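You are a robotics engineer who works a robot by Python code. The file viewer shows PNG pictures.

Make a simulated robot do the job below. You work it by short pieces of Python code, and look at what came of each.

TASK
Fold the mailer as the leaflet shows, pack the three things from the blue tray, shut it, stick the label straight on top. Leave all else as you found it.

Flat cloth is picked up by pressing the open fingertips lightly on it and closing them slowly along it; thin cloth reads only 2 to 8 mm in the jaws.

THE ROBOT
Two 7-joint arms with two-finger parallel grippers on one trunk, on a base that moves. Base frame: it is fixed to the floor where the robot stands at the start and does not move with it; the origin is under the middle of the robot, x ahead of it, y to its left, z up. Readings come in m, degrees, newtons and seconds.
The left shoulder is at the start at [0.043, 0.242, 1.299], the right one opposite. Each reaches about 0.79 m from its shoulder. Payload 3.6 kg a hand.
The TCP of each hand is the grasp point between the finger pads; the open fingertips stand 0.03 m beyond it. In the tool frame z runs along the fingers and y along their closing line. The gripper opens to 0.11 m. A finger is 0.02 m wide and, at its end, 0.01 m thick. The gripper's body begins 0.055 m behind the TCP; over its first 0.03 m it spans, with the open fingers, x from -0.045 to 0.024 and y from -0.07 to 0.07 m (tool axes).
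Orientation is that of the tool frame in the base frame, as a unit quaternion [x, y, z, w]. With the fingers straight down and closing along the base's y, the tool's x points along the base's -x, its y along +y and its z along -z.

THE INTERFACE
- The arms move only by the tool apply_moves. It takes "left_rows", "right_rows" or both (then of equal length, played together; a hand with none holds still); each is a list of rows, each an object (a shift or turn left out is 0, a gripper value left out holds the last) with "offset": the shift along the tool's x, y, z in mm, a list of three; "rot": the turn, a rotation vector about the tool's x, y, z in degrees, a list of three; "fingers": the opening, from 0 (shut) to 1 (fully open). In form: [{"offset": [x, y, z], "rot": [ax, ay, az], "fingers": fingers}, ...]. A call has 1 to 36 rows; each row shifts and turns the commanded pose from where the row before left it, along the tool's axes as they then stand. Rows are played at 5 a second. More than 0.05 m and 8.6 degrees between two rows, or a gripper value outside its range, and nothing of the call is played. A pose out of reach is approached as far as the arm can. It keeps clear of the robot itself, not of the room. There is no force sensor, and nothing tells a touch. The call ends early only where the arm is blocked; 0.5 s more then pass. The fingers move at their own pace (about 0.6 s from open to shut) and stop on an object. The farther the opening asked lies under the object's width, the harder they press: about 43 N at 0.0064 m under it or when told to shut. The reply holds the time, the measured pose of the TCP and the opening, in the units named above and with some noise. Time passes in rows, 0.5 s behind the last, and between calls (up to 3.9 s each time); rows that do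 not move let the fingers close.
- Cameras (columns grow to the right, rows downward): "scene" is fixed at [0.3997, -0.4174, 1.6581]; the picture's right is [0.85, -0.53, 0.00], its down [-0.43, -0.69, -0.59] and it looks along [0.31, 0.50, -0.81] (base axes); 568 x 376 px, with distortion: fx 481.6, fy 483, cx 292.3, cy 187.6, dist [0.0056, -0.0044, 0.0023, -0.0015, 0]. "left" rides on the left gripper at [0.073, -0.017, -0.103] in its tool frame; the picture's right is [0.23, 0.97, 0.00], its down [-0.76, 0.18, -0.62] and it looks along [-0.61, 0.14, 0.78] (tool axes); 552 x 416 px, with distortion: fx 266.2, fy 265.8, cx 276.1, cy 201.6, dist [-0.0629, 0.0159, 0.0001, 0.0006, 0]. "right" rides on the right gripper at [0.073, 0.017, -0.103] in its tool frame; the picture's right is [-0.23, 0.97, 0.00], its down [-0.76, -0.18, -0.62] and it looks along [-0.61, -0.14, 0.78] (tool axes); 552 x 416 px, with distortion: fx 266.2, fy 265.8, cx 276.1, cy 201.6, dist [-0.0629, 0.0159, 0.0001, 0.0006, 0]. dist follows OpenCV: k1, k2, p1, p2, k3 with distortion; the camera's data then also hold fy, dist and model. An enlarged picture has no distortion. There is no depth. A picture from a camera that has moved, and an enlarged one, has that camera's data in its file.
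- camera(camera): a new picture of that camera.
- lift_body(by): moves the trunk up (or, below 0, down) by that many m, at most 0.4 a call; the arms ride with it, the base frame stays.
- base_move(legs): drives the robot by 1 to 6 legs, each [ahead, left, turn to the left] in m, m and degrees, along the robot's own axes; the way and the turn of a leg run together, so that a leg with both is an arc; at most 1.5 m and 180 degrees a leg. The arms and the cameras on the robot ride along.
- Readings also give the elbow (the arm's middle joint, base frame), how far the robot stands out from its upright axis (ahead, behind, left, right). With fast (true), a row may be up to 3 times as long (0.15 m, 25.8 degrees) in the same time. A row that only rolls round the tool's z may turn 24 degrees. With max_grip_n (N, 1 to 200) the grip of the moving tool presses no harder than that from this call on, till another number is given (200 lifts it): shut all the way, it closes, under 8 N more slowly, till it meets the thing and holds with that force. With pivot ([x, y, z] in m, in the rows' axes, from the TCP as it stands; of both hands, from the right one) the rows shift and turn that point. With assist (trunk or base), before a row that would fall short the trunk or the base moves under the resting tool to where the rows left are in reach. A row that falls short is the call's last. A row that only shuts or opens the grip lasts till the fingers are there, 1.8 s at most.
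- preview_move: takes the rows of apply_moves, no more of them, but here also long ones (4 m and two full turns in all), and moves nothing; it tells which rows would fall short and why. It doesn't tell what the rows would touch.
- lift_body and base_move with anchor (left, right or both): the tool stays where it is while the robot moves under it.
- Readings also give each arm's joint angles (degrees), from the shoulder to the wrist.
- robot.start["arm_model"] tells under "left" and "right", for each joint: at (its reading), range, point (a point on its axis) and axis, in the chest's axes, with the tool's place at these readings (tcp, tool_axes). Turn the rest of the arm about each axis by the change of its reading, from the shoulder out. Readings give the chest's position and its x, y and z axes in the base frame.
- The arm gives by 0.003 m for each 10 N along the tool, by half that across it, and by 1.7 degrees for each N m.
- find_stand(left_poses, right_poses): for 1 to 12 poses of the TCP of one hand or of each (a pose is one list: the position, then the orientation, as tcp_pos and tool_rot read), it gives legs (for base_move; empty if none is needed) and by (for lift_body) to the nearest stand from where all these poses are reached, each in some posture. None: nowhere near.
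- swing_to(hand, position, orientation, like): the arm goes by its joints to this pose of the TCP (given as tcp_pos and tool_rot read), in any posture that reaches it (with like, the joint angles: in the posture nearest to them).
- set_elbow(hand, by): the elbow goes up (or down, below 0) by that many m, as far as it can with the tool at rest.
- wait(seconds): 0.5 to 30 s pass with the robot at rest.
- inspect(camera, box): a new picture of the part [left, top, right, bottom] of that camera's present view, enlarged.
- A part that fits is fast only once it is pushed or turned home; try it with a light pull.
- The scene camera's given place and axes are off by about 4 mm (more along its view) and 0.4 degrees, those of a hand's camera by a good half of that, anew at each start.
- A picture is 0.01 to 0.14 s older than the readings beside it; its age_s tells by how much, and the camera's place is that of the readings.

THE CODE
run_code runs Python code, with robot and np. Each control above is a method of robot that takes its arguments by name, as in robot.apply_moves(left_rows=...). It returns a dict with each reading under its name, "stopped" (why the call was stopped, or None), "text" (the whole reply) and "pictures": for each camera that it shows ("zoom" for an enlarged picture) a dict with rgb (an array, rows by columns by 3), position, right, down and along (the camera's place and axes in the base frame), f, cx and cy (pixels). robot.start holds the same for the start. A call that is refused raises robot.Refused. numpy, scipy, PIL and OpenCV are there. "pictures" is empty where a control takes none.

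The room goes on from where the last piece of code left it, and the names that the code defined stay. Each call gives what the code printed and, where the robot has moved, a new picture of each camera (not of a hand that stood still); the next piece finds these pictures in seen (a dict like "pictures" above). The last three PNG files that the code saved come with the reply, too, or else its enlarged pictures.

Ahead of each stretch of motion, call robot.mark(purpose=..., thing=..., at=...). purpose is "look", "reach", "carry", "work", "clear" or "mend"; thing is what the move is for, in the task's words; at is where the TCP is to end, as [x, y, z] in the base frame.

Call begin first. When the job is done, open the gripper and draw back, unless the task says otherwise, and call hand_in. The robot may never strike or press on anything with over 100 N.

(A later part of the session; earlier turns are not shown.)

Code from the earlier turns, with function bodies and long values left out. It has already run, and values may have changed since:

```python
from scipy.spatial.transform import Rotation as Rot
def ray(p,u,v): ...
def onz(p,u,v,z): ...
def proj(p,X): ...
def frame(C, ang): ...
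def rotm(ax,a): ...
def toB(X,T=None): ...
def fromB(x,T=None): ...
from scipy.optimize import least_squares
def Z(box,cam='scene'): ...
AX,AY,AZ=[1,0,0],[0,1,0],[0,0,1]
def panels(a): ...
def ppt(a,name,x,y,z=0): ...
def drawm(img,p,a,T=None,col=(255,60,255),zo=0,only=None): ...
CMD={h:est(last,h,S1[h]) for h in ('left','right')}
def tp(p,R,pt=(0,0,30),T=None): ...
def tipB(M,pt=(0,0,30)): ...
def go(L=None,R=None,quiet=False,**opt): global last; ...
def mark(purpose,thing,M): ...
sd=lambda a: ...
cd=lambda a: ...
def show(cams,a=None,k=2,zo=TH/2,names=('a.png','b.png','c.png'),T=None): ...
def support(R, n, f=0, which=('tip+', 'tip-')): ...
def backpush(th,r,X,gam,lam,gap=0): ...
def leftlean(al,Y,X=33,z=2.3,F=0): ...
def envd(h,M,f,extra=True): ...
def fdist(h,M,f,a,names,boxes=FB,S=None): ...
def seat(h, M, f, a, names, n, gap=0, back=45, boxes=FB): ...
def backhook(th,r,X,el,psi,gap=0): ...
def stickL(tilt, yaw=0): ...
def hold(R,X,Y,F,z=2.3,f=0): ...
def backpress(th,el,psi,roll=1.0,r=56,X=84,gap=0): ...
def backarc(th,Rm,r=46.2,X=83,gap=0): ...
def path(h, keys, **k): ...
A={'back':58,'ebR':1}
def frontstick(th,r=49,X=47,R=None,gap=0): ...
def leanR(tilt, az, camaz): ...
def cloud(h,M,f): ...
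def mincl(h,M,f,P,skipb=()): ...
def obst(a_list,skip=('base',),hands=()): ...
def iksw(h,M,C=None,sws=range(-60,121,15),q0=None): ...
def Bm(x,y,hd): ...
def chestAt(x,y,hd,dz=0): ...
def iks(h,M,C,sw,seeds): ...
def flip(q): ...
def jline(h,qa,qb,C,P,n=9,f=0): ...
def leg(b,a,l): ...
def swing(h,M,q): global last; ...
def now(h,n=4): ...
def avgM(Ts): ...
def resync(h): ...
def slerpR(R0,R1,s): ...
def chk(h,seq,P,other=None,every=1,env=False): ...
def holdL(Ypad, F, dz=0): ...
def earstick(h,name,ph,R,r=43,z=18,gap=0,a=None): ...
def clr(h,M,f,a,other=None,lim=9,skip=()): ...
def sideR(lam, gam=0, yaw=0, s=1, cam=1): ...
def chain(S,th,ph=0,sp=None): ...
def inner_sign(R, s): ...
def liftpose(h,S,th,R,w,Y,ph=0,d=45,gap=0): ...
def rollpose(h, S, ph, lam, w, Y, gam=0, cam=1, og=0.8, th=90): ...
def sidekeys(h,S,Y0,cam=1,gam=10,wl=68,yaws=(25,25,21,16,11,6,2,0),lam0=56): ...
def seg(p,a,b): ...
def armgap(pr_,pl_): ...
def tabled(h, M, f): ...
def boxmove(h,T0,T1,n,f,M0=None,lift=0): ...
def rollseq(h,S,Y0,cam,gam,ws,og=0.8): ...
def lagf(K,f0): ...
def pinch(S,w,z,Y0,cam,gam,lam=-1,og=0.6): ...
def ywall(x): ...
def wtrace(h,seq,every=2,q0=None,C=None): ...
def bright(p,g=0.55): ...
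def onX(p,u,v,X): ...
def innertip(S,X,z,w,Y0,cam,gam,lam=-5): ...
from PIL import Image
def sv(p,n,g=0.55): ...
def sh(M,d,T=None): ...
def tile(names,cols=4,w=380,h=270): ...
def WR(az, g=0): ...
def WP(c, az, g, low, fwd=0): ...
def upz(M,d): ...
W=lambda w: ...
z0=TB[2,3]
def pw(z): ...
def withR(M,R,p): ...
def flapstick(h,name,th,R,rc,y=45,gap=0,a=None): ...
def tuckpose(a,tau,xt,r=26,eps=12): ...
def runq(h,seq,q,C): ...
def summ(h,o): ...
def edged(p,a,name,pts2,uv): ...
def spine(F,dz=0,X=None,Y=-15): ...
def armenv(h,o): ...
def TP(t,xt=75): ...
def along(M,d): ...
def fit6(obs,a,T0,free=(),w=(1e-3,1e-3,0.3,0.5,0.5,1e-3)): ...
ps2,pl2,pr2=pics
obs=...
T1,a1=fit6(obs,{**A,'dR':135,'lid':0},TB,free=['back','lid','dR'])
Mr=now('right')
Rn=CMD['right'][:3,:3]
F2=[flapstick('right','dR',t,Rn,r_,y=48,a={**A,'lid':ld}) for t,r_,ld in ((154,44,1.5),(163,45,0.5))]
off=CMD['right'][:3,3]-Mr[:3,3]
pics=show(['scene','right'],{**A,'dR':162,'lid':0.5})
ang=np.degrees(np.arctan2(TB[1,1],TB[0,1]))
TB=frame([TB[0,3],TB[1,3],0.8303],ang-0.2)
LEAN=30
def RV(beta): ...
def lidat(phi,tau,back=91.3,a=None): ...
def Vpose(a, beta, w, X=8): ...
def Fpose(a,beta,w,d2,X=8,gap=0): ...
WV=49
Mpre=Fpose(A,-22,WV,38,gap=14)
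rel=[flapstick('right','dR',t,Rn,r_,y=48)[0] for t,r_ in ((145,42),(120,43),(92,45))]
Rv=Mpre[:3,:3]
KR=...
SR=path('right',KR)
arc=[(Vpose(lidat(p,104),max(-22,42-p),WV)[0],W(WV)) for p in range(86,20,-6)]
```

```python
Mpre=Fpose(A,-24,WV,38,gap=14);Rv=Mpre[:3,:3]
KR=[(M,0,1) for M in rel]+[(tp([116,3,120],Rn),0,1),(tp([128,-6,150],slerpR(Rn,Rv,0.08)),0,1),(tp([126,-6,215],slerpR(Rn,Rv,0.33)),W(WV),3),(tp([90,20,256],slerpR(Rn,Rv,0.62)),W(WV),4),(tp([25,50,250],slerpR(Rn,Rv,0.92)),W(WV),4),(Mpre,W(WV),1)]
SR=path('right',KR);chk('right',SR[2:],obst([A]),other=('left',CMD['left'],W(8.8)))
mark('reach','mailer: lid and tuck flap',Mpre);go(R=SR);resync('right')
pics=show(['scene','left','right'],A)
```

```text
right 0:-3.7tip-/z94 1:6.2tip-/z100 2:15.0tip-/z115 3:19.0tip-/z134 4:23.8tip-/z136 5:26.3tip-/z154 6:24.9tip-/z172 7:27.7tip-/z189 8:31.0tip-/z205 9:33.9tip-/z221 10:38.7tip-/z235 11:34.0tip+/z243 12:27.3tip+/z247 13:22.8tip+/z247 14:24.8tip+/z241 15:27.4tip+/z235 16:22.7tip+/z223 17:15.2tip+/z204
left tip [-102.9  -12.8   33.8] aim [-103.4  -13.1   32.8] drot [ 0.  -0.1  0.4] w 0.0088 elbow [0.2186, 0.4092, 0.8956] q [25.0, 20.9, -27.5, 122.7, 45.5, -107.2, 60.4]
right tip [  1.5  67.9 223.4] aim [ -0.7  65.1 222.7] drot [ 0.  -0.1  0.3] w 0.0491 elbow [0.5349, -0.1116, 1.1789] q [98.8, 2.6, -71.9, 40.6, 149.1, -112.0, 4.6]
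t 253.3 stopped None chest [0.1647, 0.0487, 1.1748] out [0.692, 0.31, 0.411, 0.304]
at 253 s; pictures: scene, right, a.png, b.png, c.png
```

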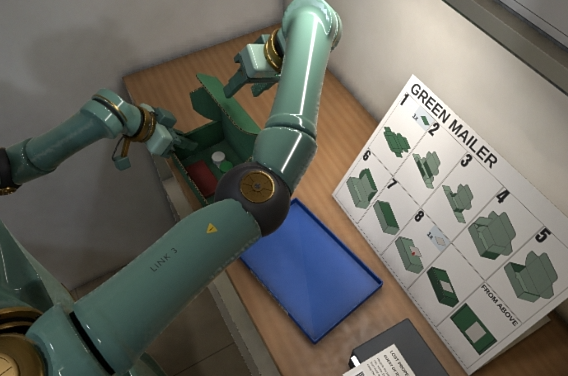

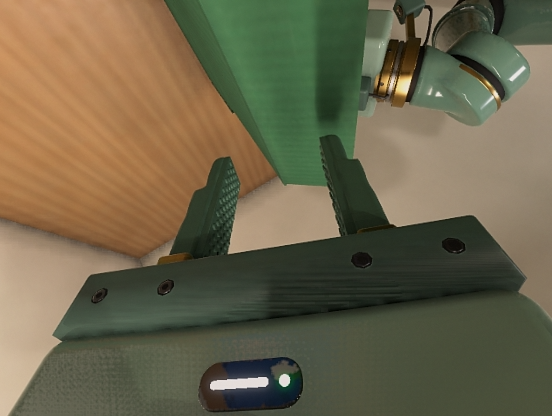

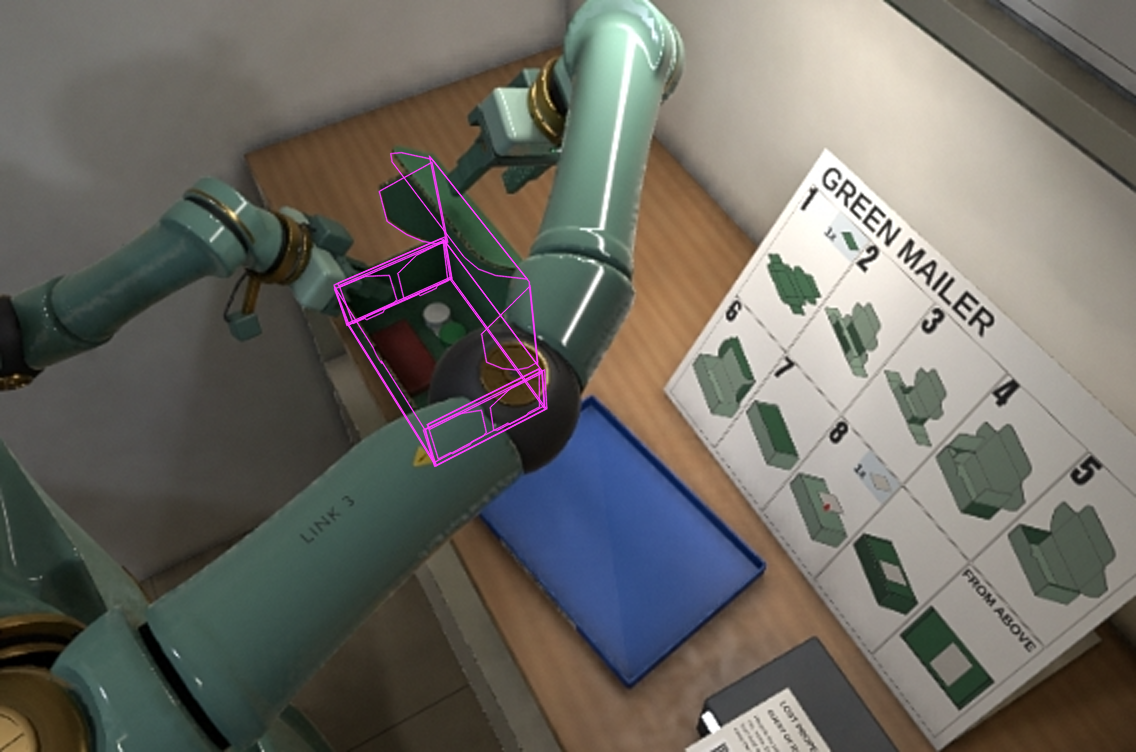

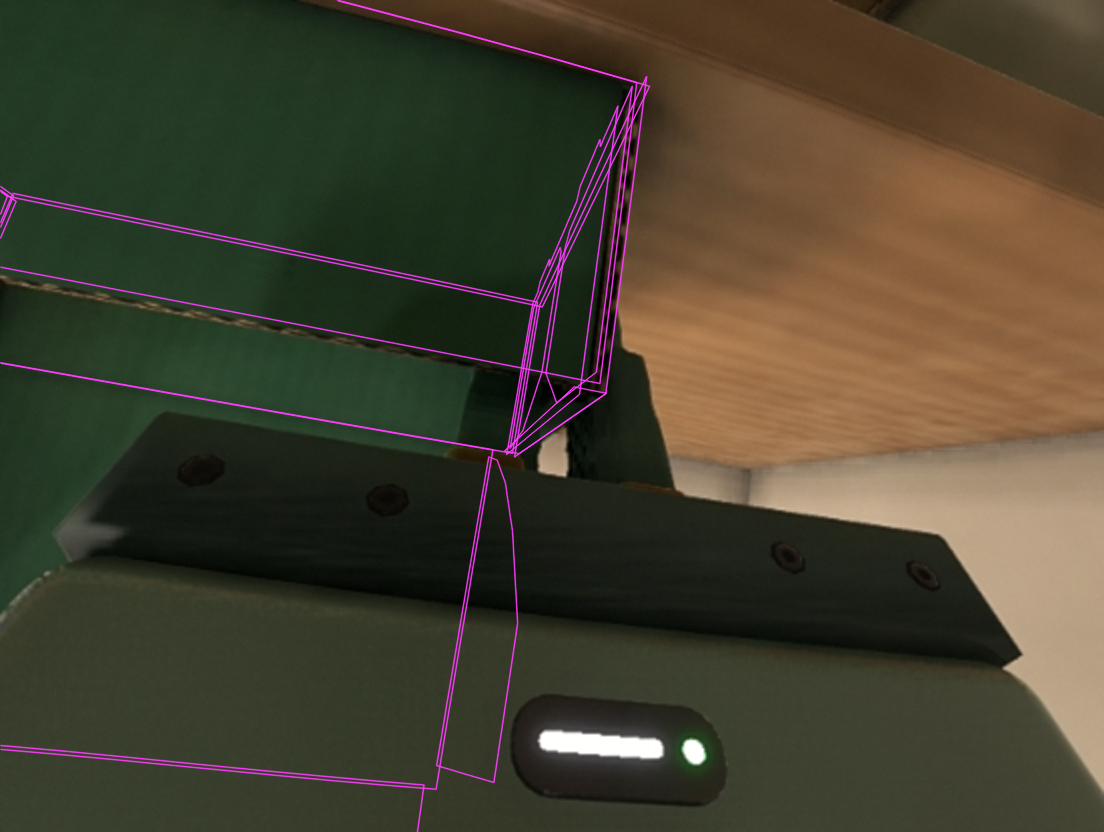

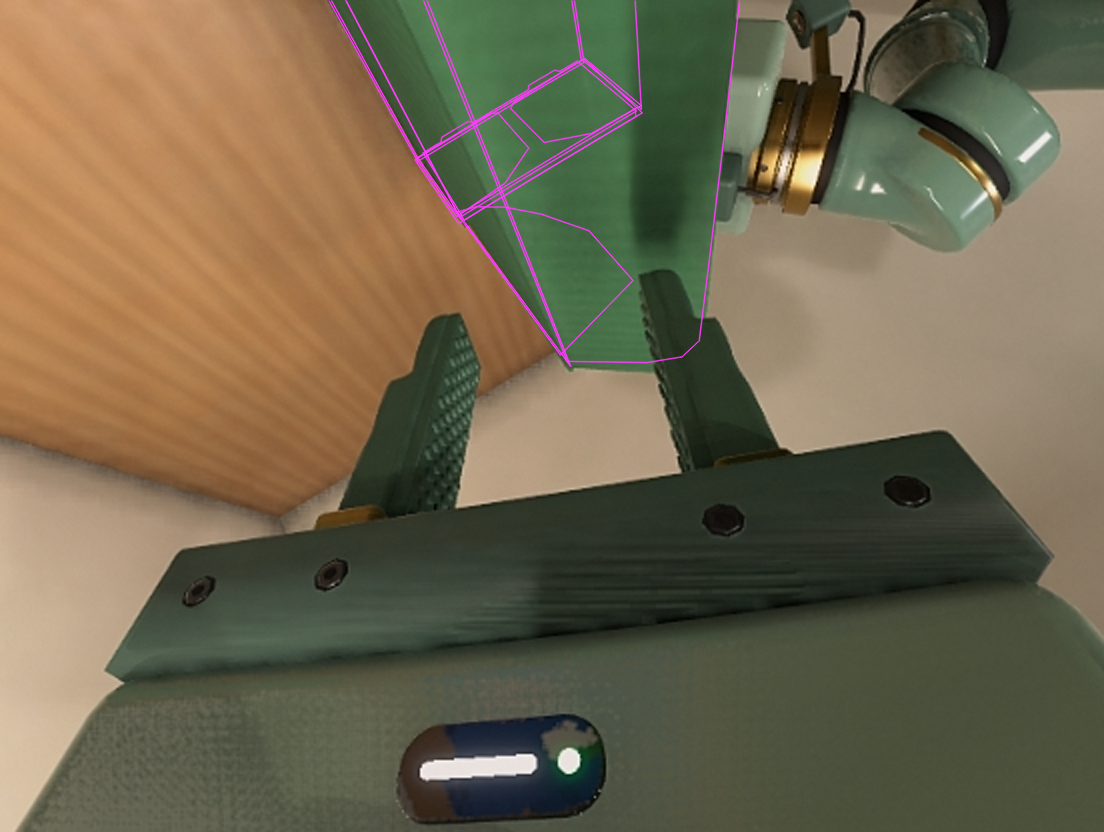

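```python
ps2,pl2,pr2=pics
print('lid left corner',onX(pr2,571,368,-97),ppt(A,'lid',-97,124.5,-1.15).round(1))
DZ=[0,0,1.3]
XA=Fpose
PA=[sh(Fpose(lidat(88.7-i*0.5,t,back=90.3),-24,WV,d2),DZ) for i,(t,d2) in enumerate(((52,38),(66,38),(80,38),(92,40)))]
aa=[lidat(88.7-i*0.5,t,back=90.3) for i,t in enumerate((52,66,80,92))]
def VP(phi,tau,beta=None,back=91.3): return sh(Vpose(lidat(phi,tau,back),max(-24,45-phi) if beta is None else beta,WV)[0],DZ)
PB=[VP(86,100,back=90.6),VP(82,101,back=91),VP(78,102)]
for M,a in zip(PA,aa): print(tipB(M).round(1),clr('right',sh(M,[0,0,-1.3]),W(WV),a,lim=20))
print([tipB(M).round(1) for M in PB])
SR=path('right',[(M,W(WV),1) for M in PA+PB])
mark('work','mailer: lid',VP(22,106));go(R=SR)
pics=show(['scene','left','right'],lidat(78,102))
```

```text
lid left corner [-97.   59.9 192.8] [-97.   62.  191.6]
[ -0.7  56.4 212.4] {'tip+|tuck': 0.0, 'tip-|lid': 15.5, 'tip-|tuck': 15.5}
[ -0.7  49.3 202.8] {'tip+|tuck': 0.0, 'tip-|lid': 8.7, 'tip-|tuck': 9.8}
[ -0.7  45.5 193.1] {'tip+|tuck': 0.1, 'tip-|lid': 5.5, 'tip-|tuck': 11.2, 'fin-|lid': 17.0, 'fin-|tuck': 17.0}
[ -0.7  42.  185.2] {'tip+|tuck': 0.1, 'tip-|lid': 3.1, 'tip-|tuck': 12.2, 'fin-|lid': 13.2, 'fin-|tuck': 13.2}
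[array([ -0.7,  37.5, 178.1]), array([ -0.7,  30.9, 174.1]), array([ -0.7,  24.8, 170. ])]
left tip [-103.   -13.4   33.5] aim [-103.4  -13.1   32.8] drot [-0.  -0.1  0.2] w 0.0088 elbow [0.2211, 0.4088, 0.8954] q [24.9, 21.0, -27.5, 122.7, 45.5, -107.1, 60.3]
right tip [  1.   23.5 171.4] aim [ -0.7  24.8 170. ] drot [-0.1  0.2 -0.5] w 0.0489 elbow [0.5408, -0.158, 1.1318] q [90.6, 11.1, -73.0, 63.5, 139.7, -99.0, 8.8]
t 255.3 stopped None chest [0.1644, 0.0487, 1.1748] out [0.647, 0.31, 0.411, 0.35]
at 255 s; pictures: scene, right, a.png, b.png, c.png
```

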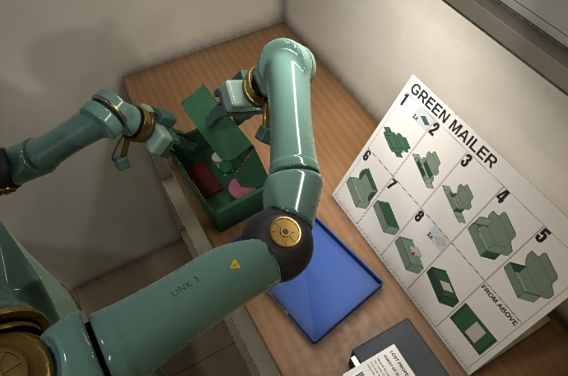

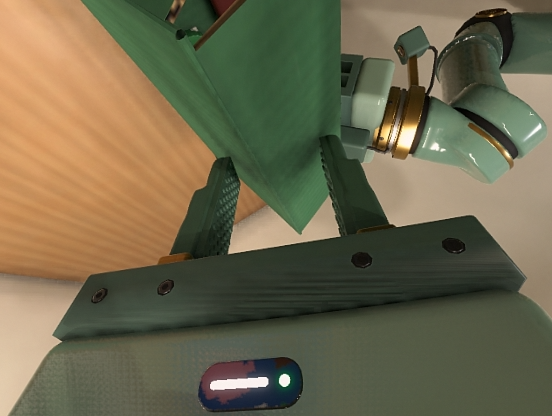

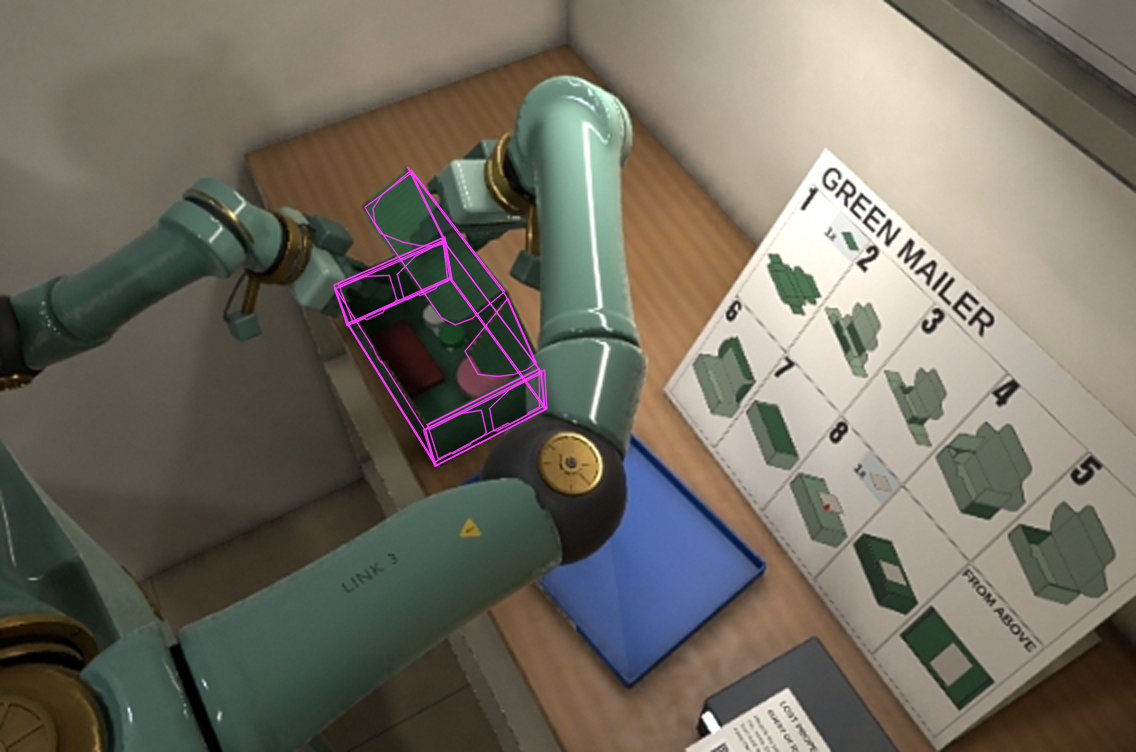

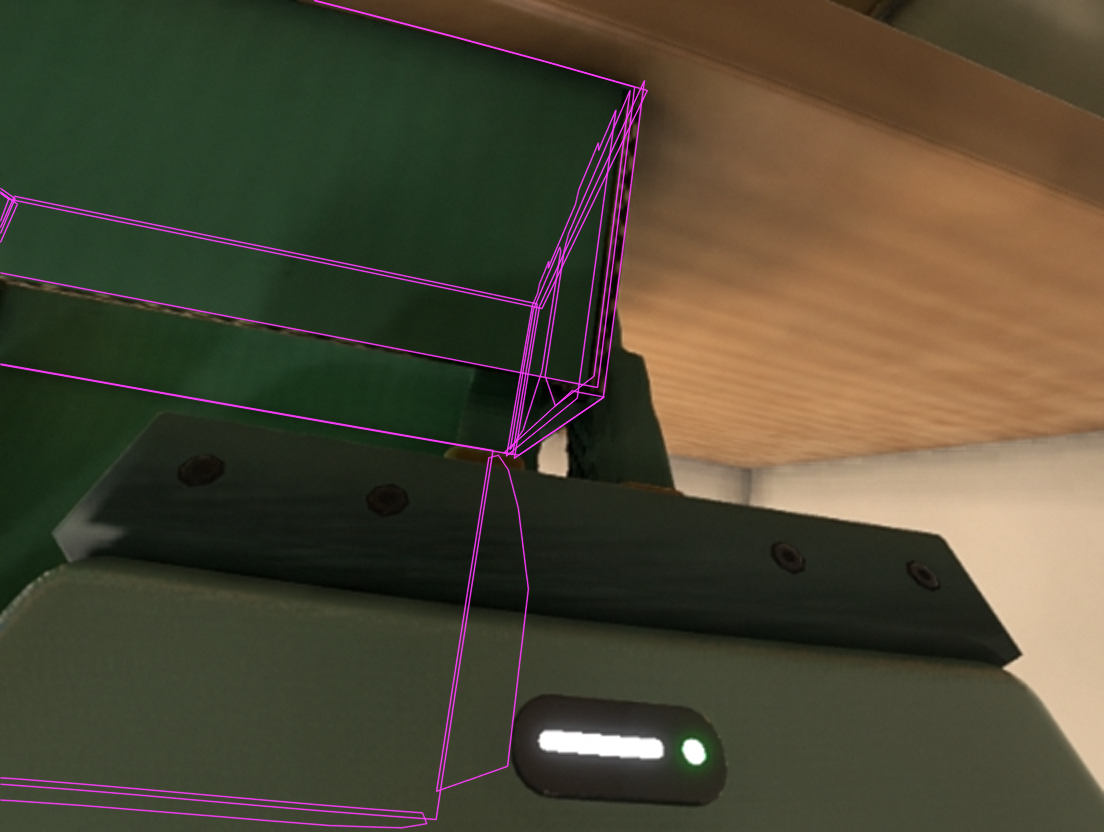

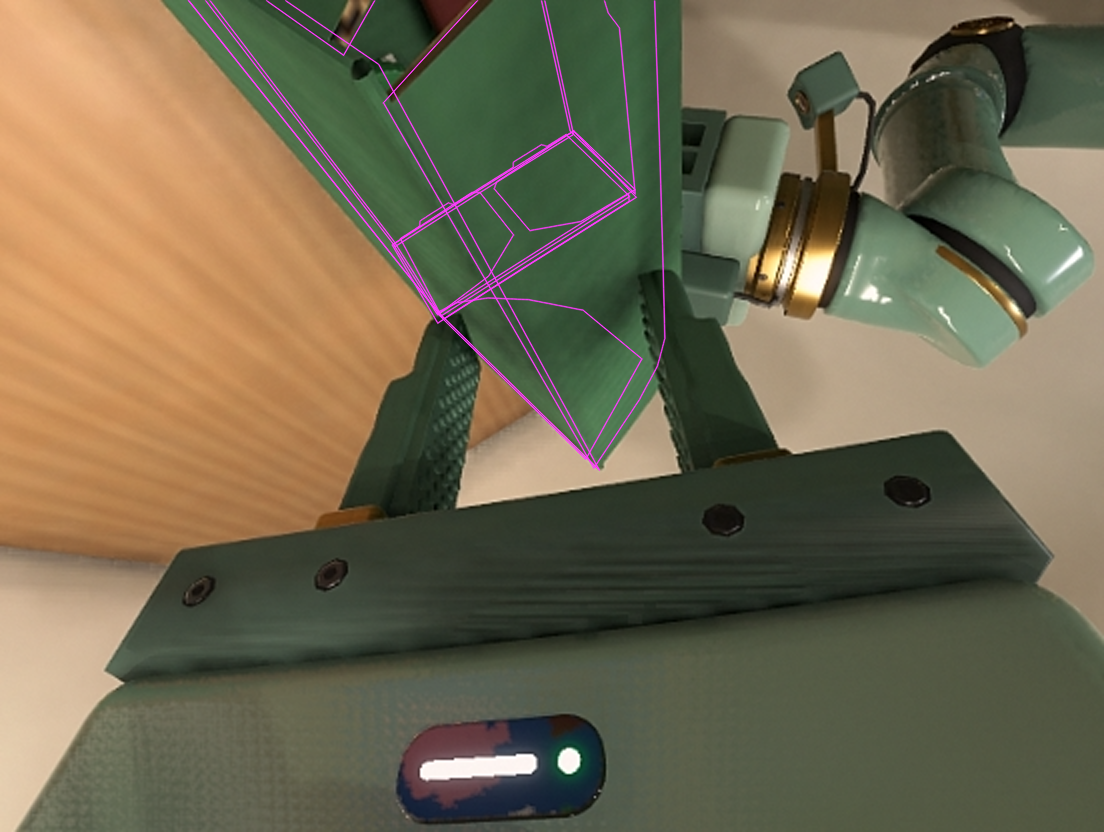

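```python
za=Z([220,135,290,205]);sv(za,'a.png',0.55)
zb=Z([170,75,240,145]);sv(zb,'b.png',0.55)
Image.fromarray(np.hstack([drawm(bright(za,0.55).copy(),za,lidat(78,100),zo=0),drawm(bright(zb,0.55).copy(),zb,lidat(78,100),zo=0)])).save('c.png')
```

```text
at 255 s; pictures: a.png, b.png, c.png
```

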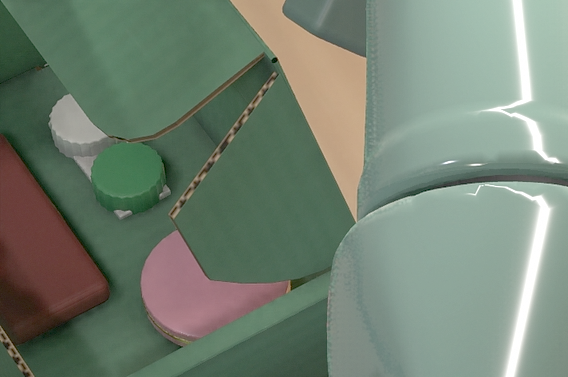

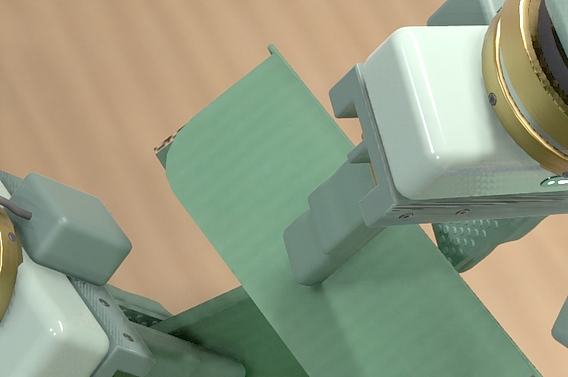

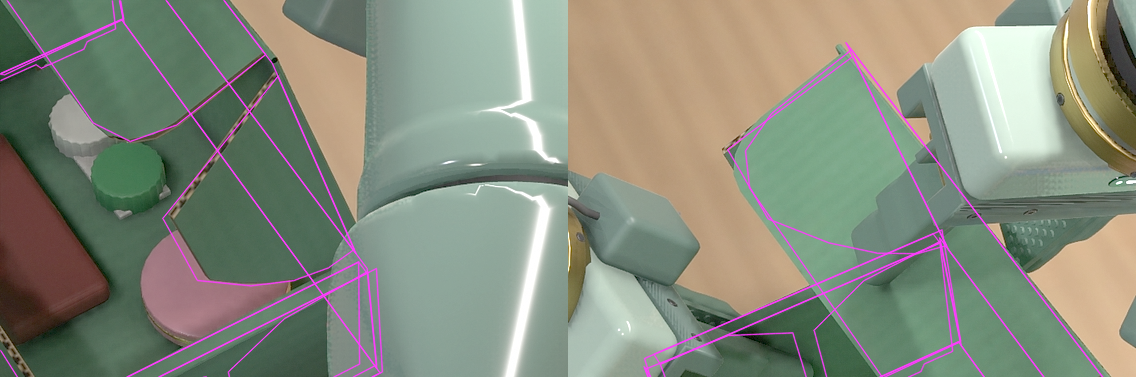

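```python
SR=path('right',[(VP(74,102),W(WV),1),(VP(70,102),W(WV),1)])
mark('work','mailer: lid',VP(22,106));go(R=SR)
za=Z([215,140,285,210]);zb=Z([165,80,235,150])
a70=lidat(70,100)
Image.fromarray(np.hstack([bright(za,0.55),bright(zb,0.55)])).save('a.png')
Image.fromarray(np.hstack([drawm(bright(za,0.55).copy(),za,a70,zo=0),drawm(bright(zb,0.55).copy(),zb,a70,zo=0)])).save('b.png')
pr2=show(['right'],a70,names=('c.png',))[0]
```

```text
left tip [-102.   -13.7   33.6] aim [-103.4  -13.1   32.8] drot [ 0.  -0.1 -0.1] w 0.0088 elbow [0.2201, 0.408, 0.8946] q [24.9, 21.2, -27.5, 122.8, 45.7, -106.8, 60.0]
right tip [  1.1  15.3 166.1] aim [ -0.7  14.4 162.7] drot [ 0.3  0.3 -0.7] w 0.0496 elbow [0.5371, -0.1632, 1.127] q [89.7, 12.3, -73.2, 67.2, 137.8, -96.9, 9.9]
t 256.2 stopped None chest [0.1637, 0.0474, 1.1744] out [0.637, 0.31, 0.412, 0.356]
at 256 s; pictures: scene, right, a.png, b.png, c.png
```

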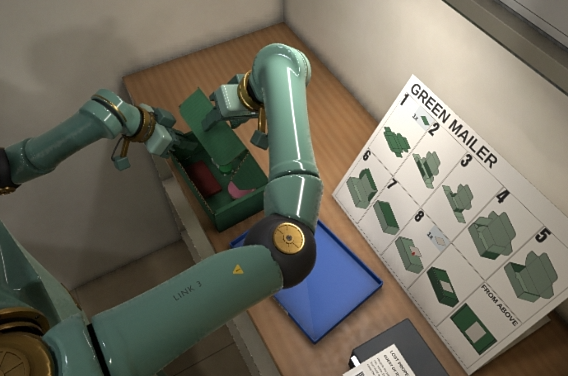

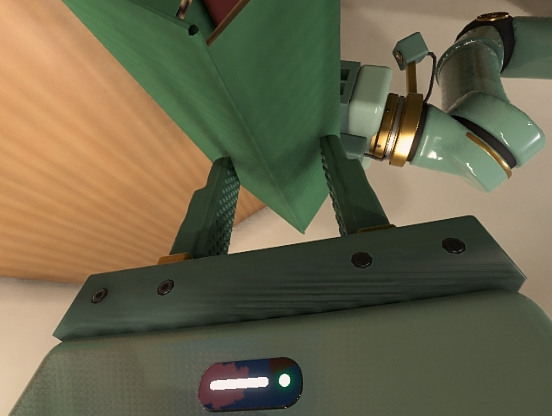

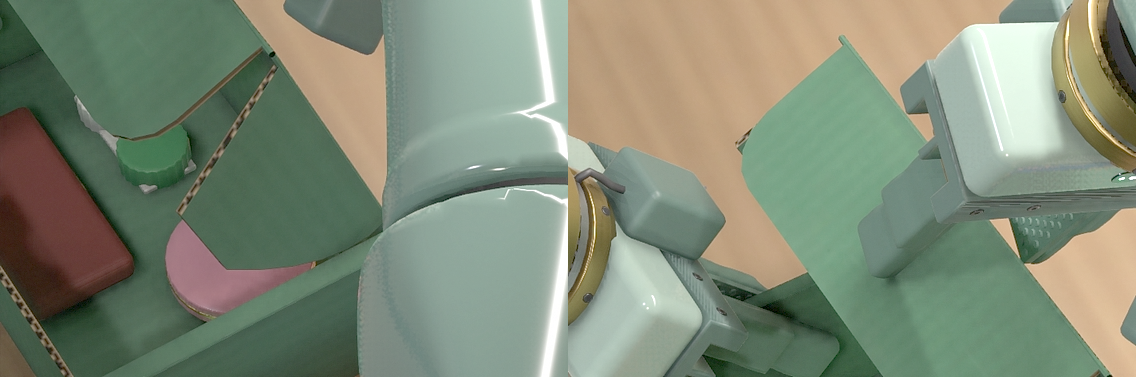

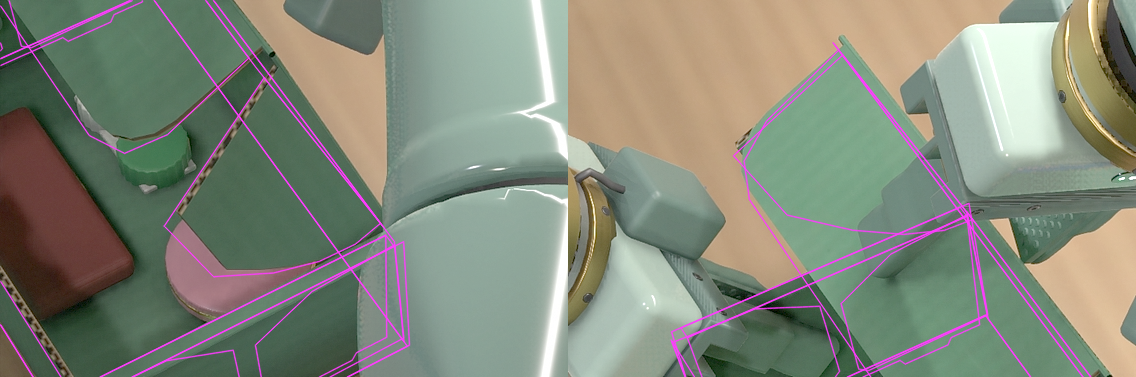

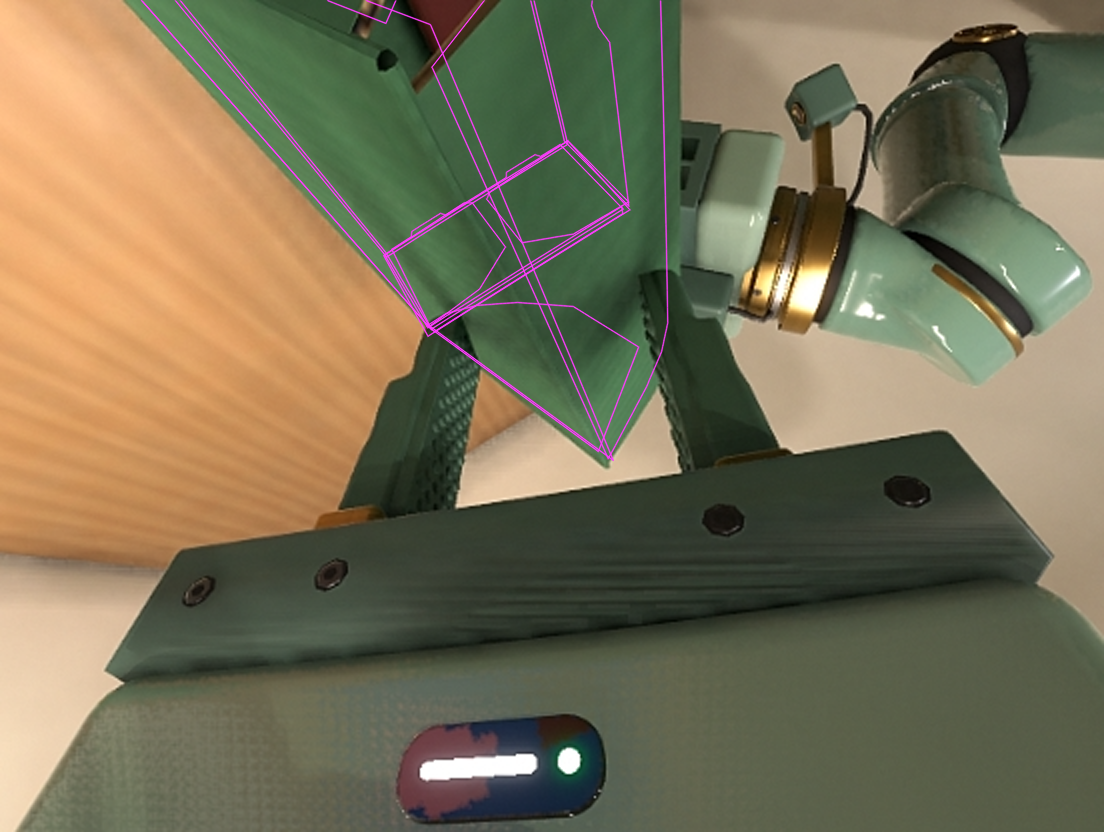

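```python
obs=[(za,272,54,'lid',97,124.5,0),(za,275,66,'dR',0,117,0),(za,179,213,'dR',57,97,0),(za,226,268,'dR',57,55,0),(za,130,139,'tuck',70.5,59,0),(za,262,50,'tuck',92.5,0,0),(zb,273,39,'lid',-97,124.5,0),(zb,171,148,'dL',-57,97,0),(pr2,386,62,'lid',97,124.5,0),(pr2,608,465,'lid',-97,124.5,0)]
T1,a1=fit6(obs,a70,TB,free=['lid','tuck','dR','dL'],w=(0.05,0.05,0.3,1,1,0.3))
zc=Z([245,165,285,200]);sv(zc,'a.png',0.5)
Image.fromarray(drawm(bright(zc,0.5).copy(),zc,a1,T=T1,zo=0)).save('b.png')
zd=Z([225,185,320,250],'left');sv(zd,'c.png',0.5)
```

```text
d [ 2.84  2.31  0.52  0.05 -0.57  0.79] {'lid': 18.5, 'tuck': 113.8, 'dR': 82.2, 'dL': 73.7} res [-0.8  0.6  1.   0.3 -0.5  0.8  0.1 -0.4  0.  -0.2  0.2 -0.9 -0.4  0.2
 -0.2  0.   0.1  0.1 -0.5  0.4]
at 256 s; pictures: a.png, b.png, c.png
```

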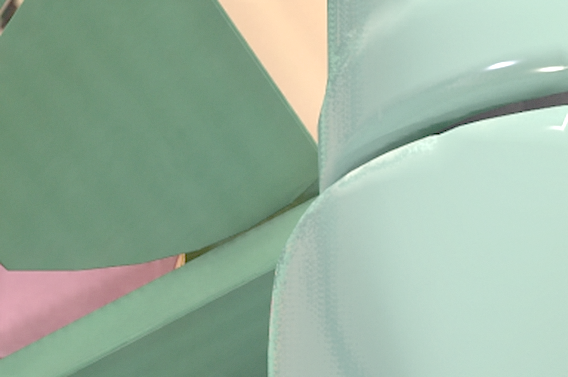

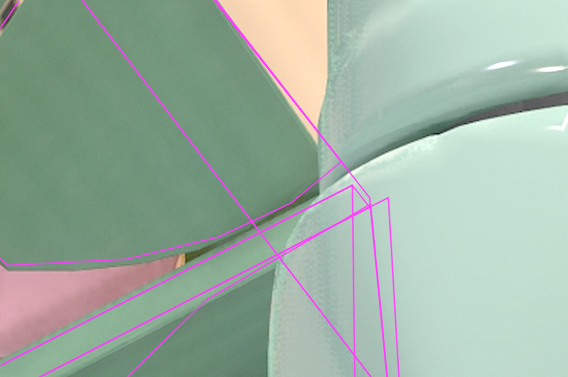

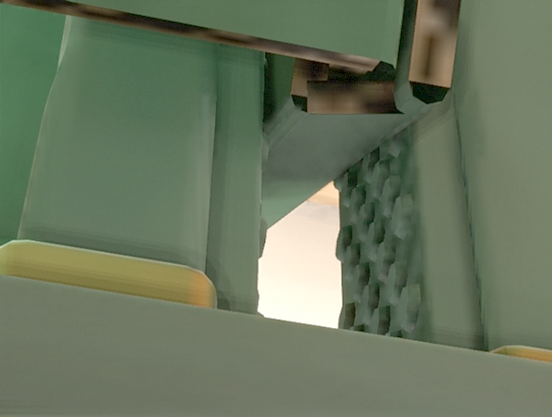

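```python
obs[4]=(za,130,139,'tuck',86,52.5,0)
T1,a1=fit6(obs,a70,TB,free=['lid','tuck','dR','dL'],w=(0.05,0.05,0.3,1,1,0.3))
M0=CMD['left'].copy()
KL=[(M0,W(24),1),(along(M0,-14),W(24),1),(along(M0,-42),W(24),1),(along(M0,-64),W(24),1)]
SL=path('left',KL);chk('left',SL,obst([a1]),other=('right',CMD['right'],W(WV)));wtrace('left',SL,3)
mark('clear','mailer: left wall',SL[-1][0]);go(L=SL);resync('left')
pics=show(['scene','left','right'],a1)
zd=Z([215,130,335,230],'left');sv(zd,'a.png',0.5)
```

```text
d [ 2.77  2.36  0.53  0.05 -0.56  0.79] {'lid': 18.6, 'tuck': 94.0, 'dR': 82.1, 'dL': 73.8} res [-0.8  0.7  1.   0.3 -0.5  0.8  0.1 -0.4  0.1 -0.2  0.2 -0.9 -0.5  0.1
 -0.2  0.   0.1  0.1 -0.5  0.4]
left 0:7.4fin+/z26 1:7.4fin+/z37 2:7.4tip+/z59 3:10.0tip-/z75
0 [  25.   21.  -27.  122.   46. -106.   60.] wall w/e/g [291. 166. 281.] elb [0.22 0.41 0.89]  
3 [  24.   20.  -23.  135.   57. -126.   69.] wall w/e/g [293. 173. 283.] elb [0.22 0.4  0.89]  
left tip [-103.8  -54.4   80.2] aim [-102.9  -54.3   81.8] drot [ 0.1 -0.1  0.4] w 0.0239 elbow [0.2139, 0.4015, 0.8928] q [23.3, 19.7, -22.9, 135.2, 56.3, -125.3, 68.6]
right tip [  0.7  14.2 165.6] aim [ -0.7  14.4 162.7] drot [ 0.3  0.2 -0.5] w 0.0493 elbow [0.5371, -0.1632, 1.127] q [89.7, 12.3, -73.2, 67.4, 137.8, -97.0, 10.0]
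t 257.7 stopped None chest [0.1638, 0.0475, 1.1743] out [0.636, 0.31, 0.404, 0.356]
at 258 s; pictures: scene, left, b.png, c.png, a.png
```

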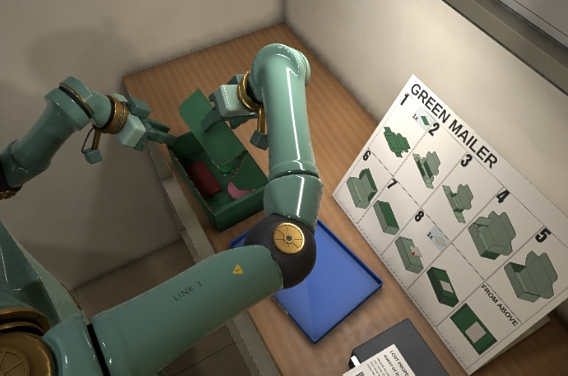

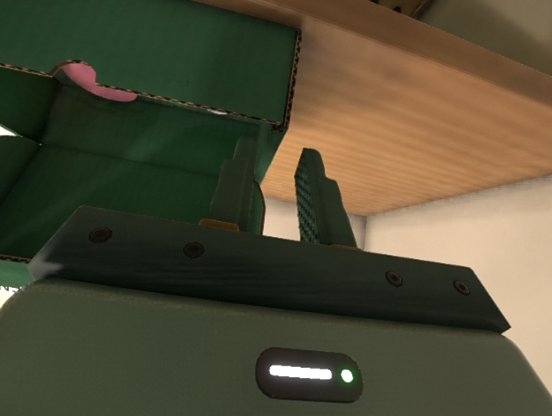

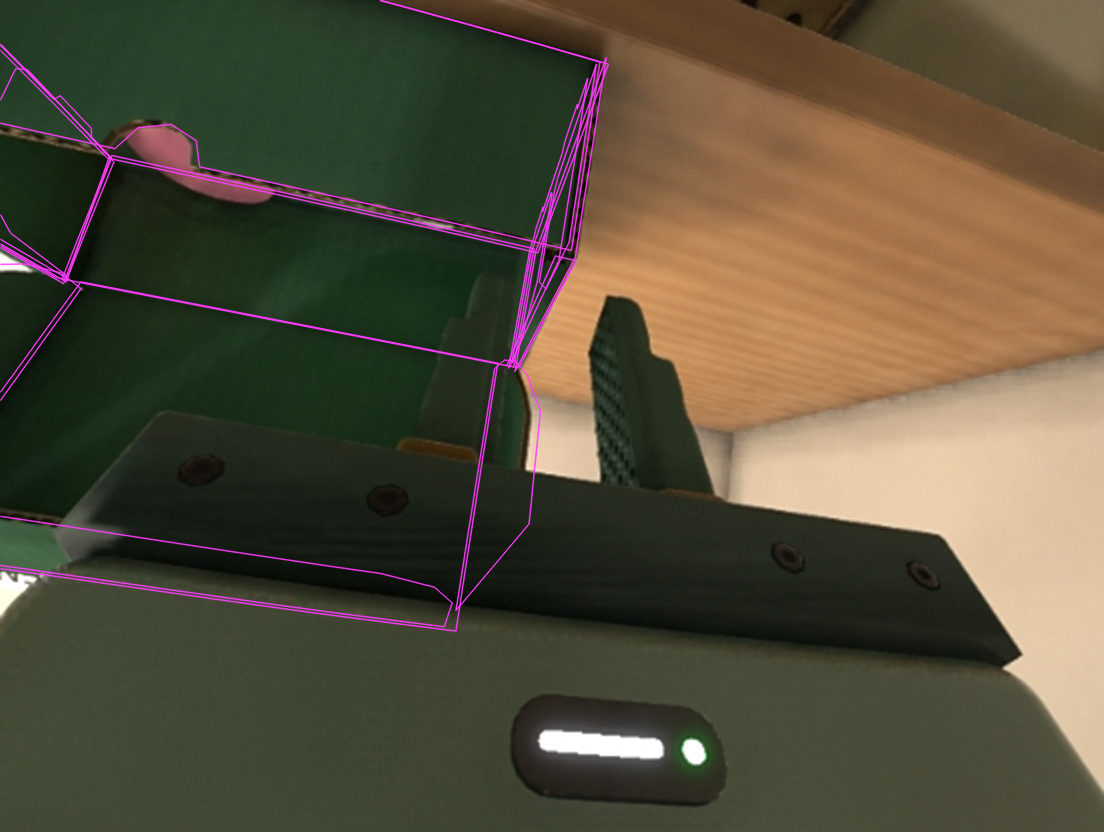

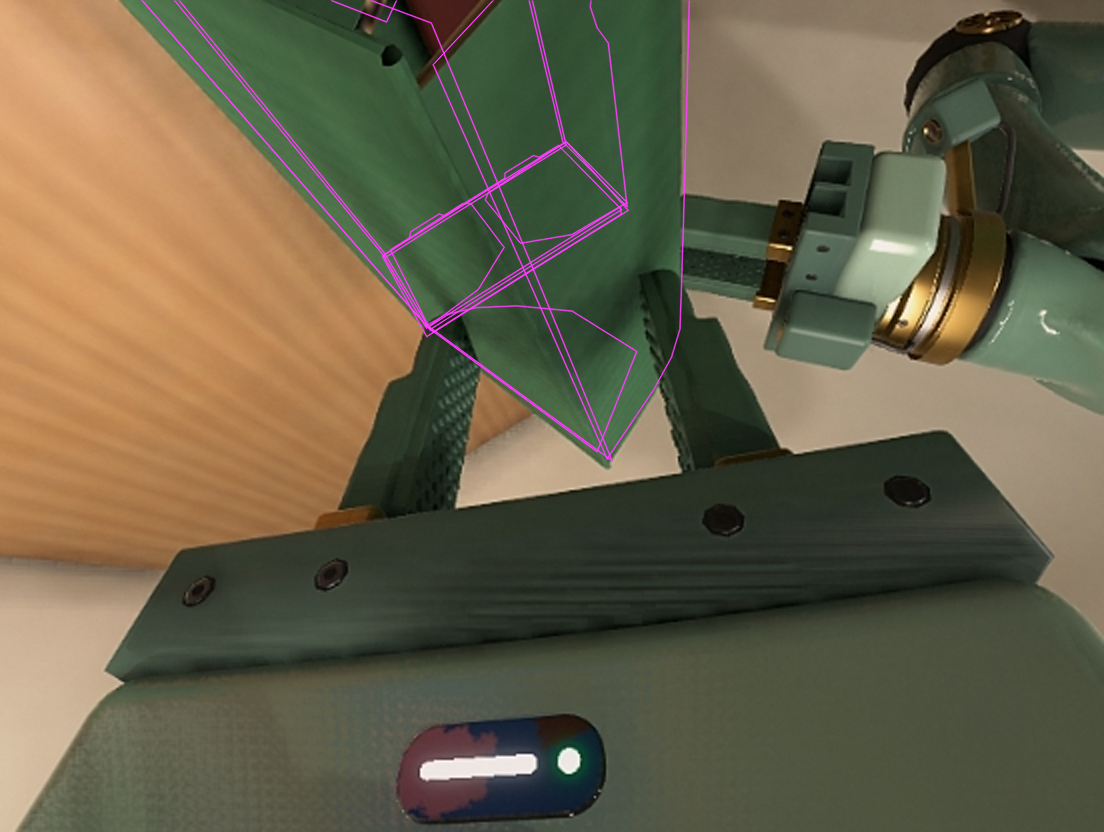

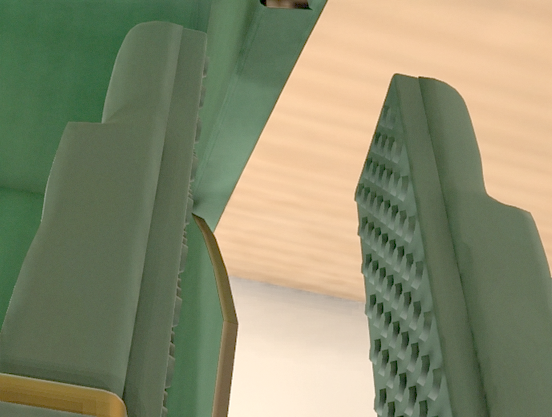

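```python
def onY(p,u,v,Y):
    o=toB(p['position']);d=toB(p['position']+ray(p,u,v)[1]*0.1)-o;return (o+d*(Y-o[1])/d[1]).round(1)
ze=Z([240,160,290,215],'left');sv(ze,'a.png',0.45)
for nm,(u,v),(x,y) in (('57,55',(230,322),(57,55)),('41,30',(210,236),(41,30)),('26,14',(196,216),(26,14))):
    P_=ppt(a1,'dL',-x,y);print(nm,'model',P_.round(1),'seen',onY(zd,u,v,P_[1]))
print('spine outer',[toB(onz(zd,u,v,z0+0.0688)).round(1) for u,v in [(322,5),(270,110),(218,222)]])
print('cam',toB(zd['position']))
Image.fromarray(drawm(bright(ze,0.45).copy(),ze,{**a1,'dL':80},zo=0,only=None)).save('b.png')
```

```text
57,55 model [-112.9   -7.7  100.3] seen [-107.9   -7.7  102.3]
41,30 model [-108.5   15.3   82. ] seen [-104.1   15.3   82. ]
26,14 model [-104.3   34.3   71.8] seen [-102.1   34.3   73.3]
spine outer [array([-106.4,  -62.8,   68.8]), array([-106.9,  -23. ,   68.8]), array([-108.7,   52. ,   68.8])]
cam [ -85.1019 -193.9833  136.3803]
at 258 s; pictures: a.png, b.png
```

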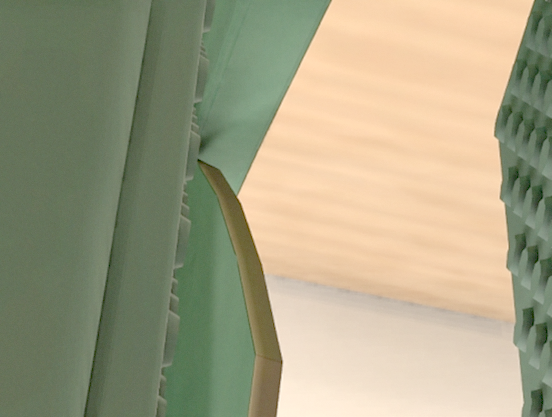

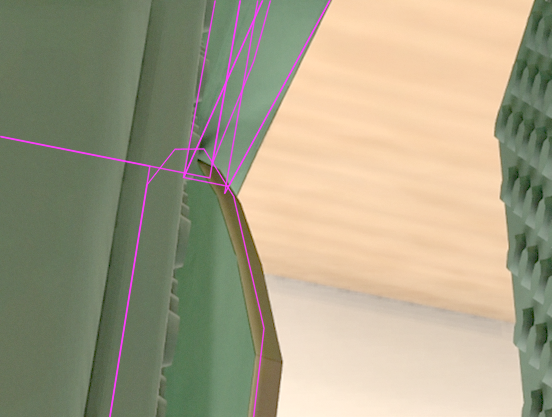

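```python
def hingerot(M,d,Yh=64.5,zh=68.0,T=None):
    T=TB if T is None else T;c=fromB([0,Yh,zh],T);G=np.eye(4);G[:3,:3]=rotm(T[:3,0],np.radians(d));G[:3,3]=c-G[:3,:3]@c;return G@M
MV=sh(CMD['right'],[0,0,1.0]);PHI0=70.5
SR=path('right',[(hingerot(MV,2.5),W(WV),1),(hingerot(MV,5.5),W(WV),1)])
mark('work','mailer: lid',VP(22,106));go(R=SR)
ze=Z([240,160,290,215],'left');sv(ze,'a.png',0.45)
za=Z([215,140,285,210]);sv(za,'b.png',0.55)
pl2=show(['left'],{**a1,'lid':23.6,'dL':84},names=('c.png',))[0]
```

```text
left tip [-103.8  -54.1   80.3] aim [-104.7  -53.9   80.3] drot [-0.1  0.2  0.1] w 0.0239 elbow [0.2143, 0.3999, 0.8911] q [23.4, 19.6, -22.9, 135.2, 56.4, -125.6, 68.7]
right tip [  1.    5.4 160.2] aim [ -0.7   5.4 158.4] drot [ 0.   0.1 -0.5] w 0.0494 elbow [0.5431, -0.1776, 1.127] q [89.1, 14.8, -73.9, 75.8, 130.7, -92.2, 11.8]
t 258.6 stopped None chest [0.1641, 0.0475, 1.1742] out [0.611, 0.31, 0.404, 0.367]
at 259 s; pictures: scene, right, a.png, b.png, c.png
```

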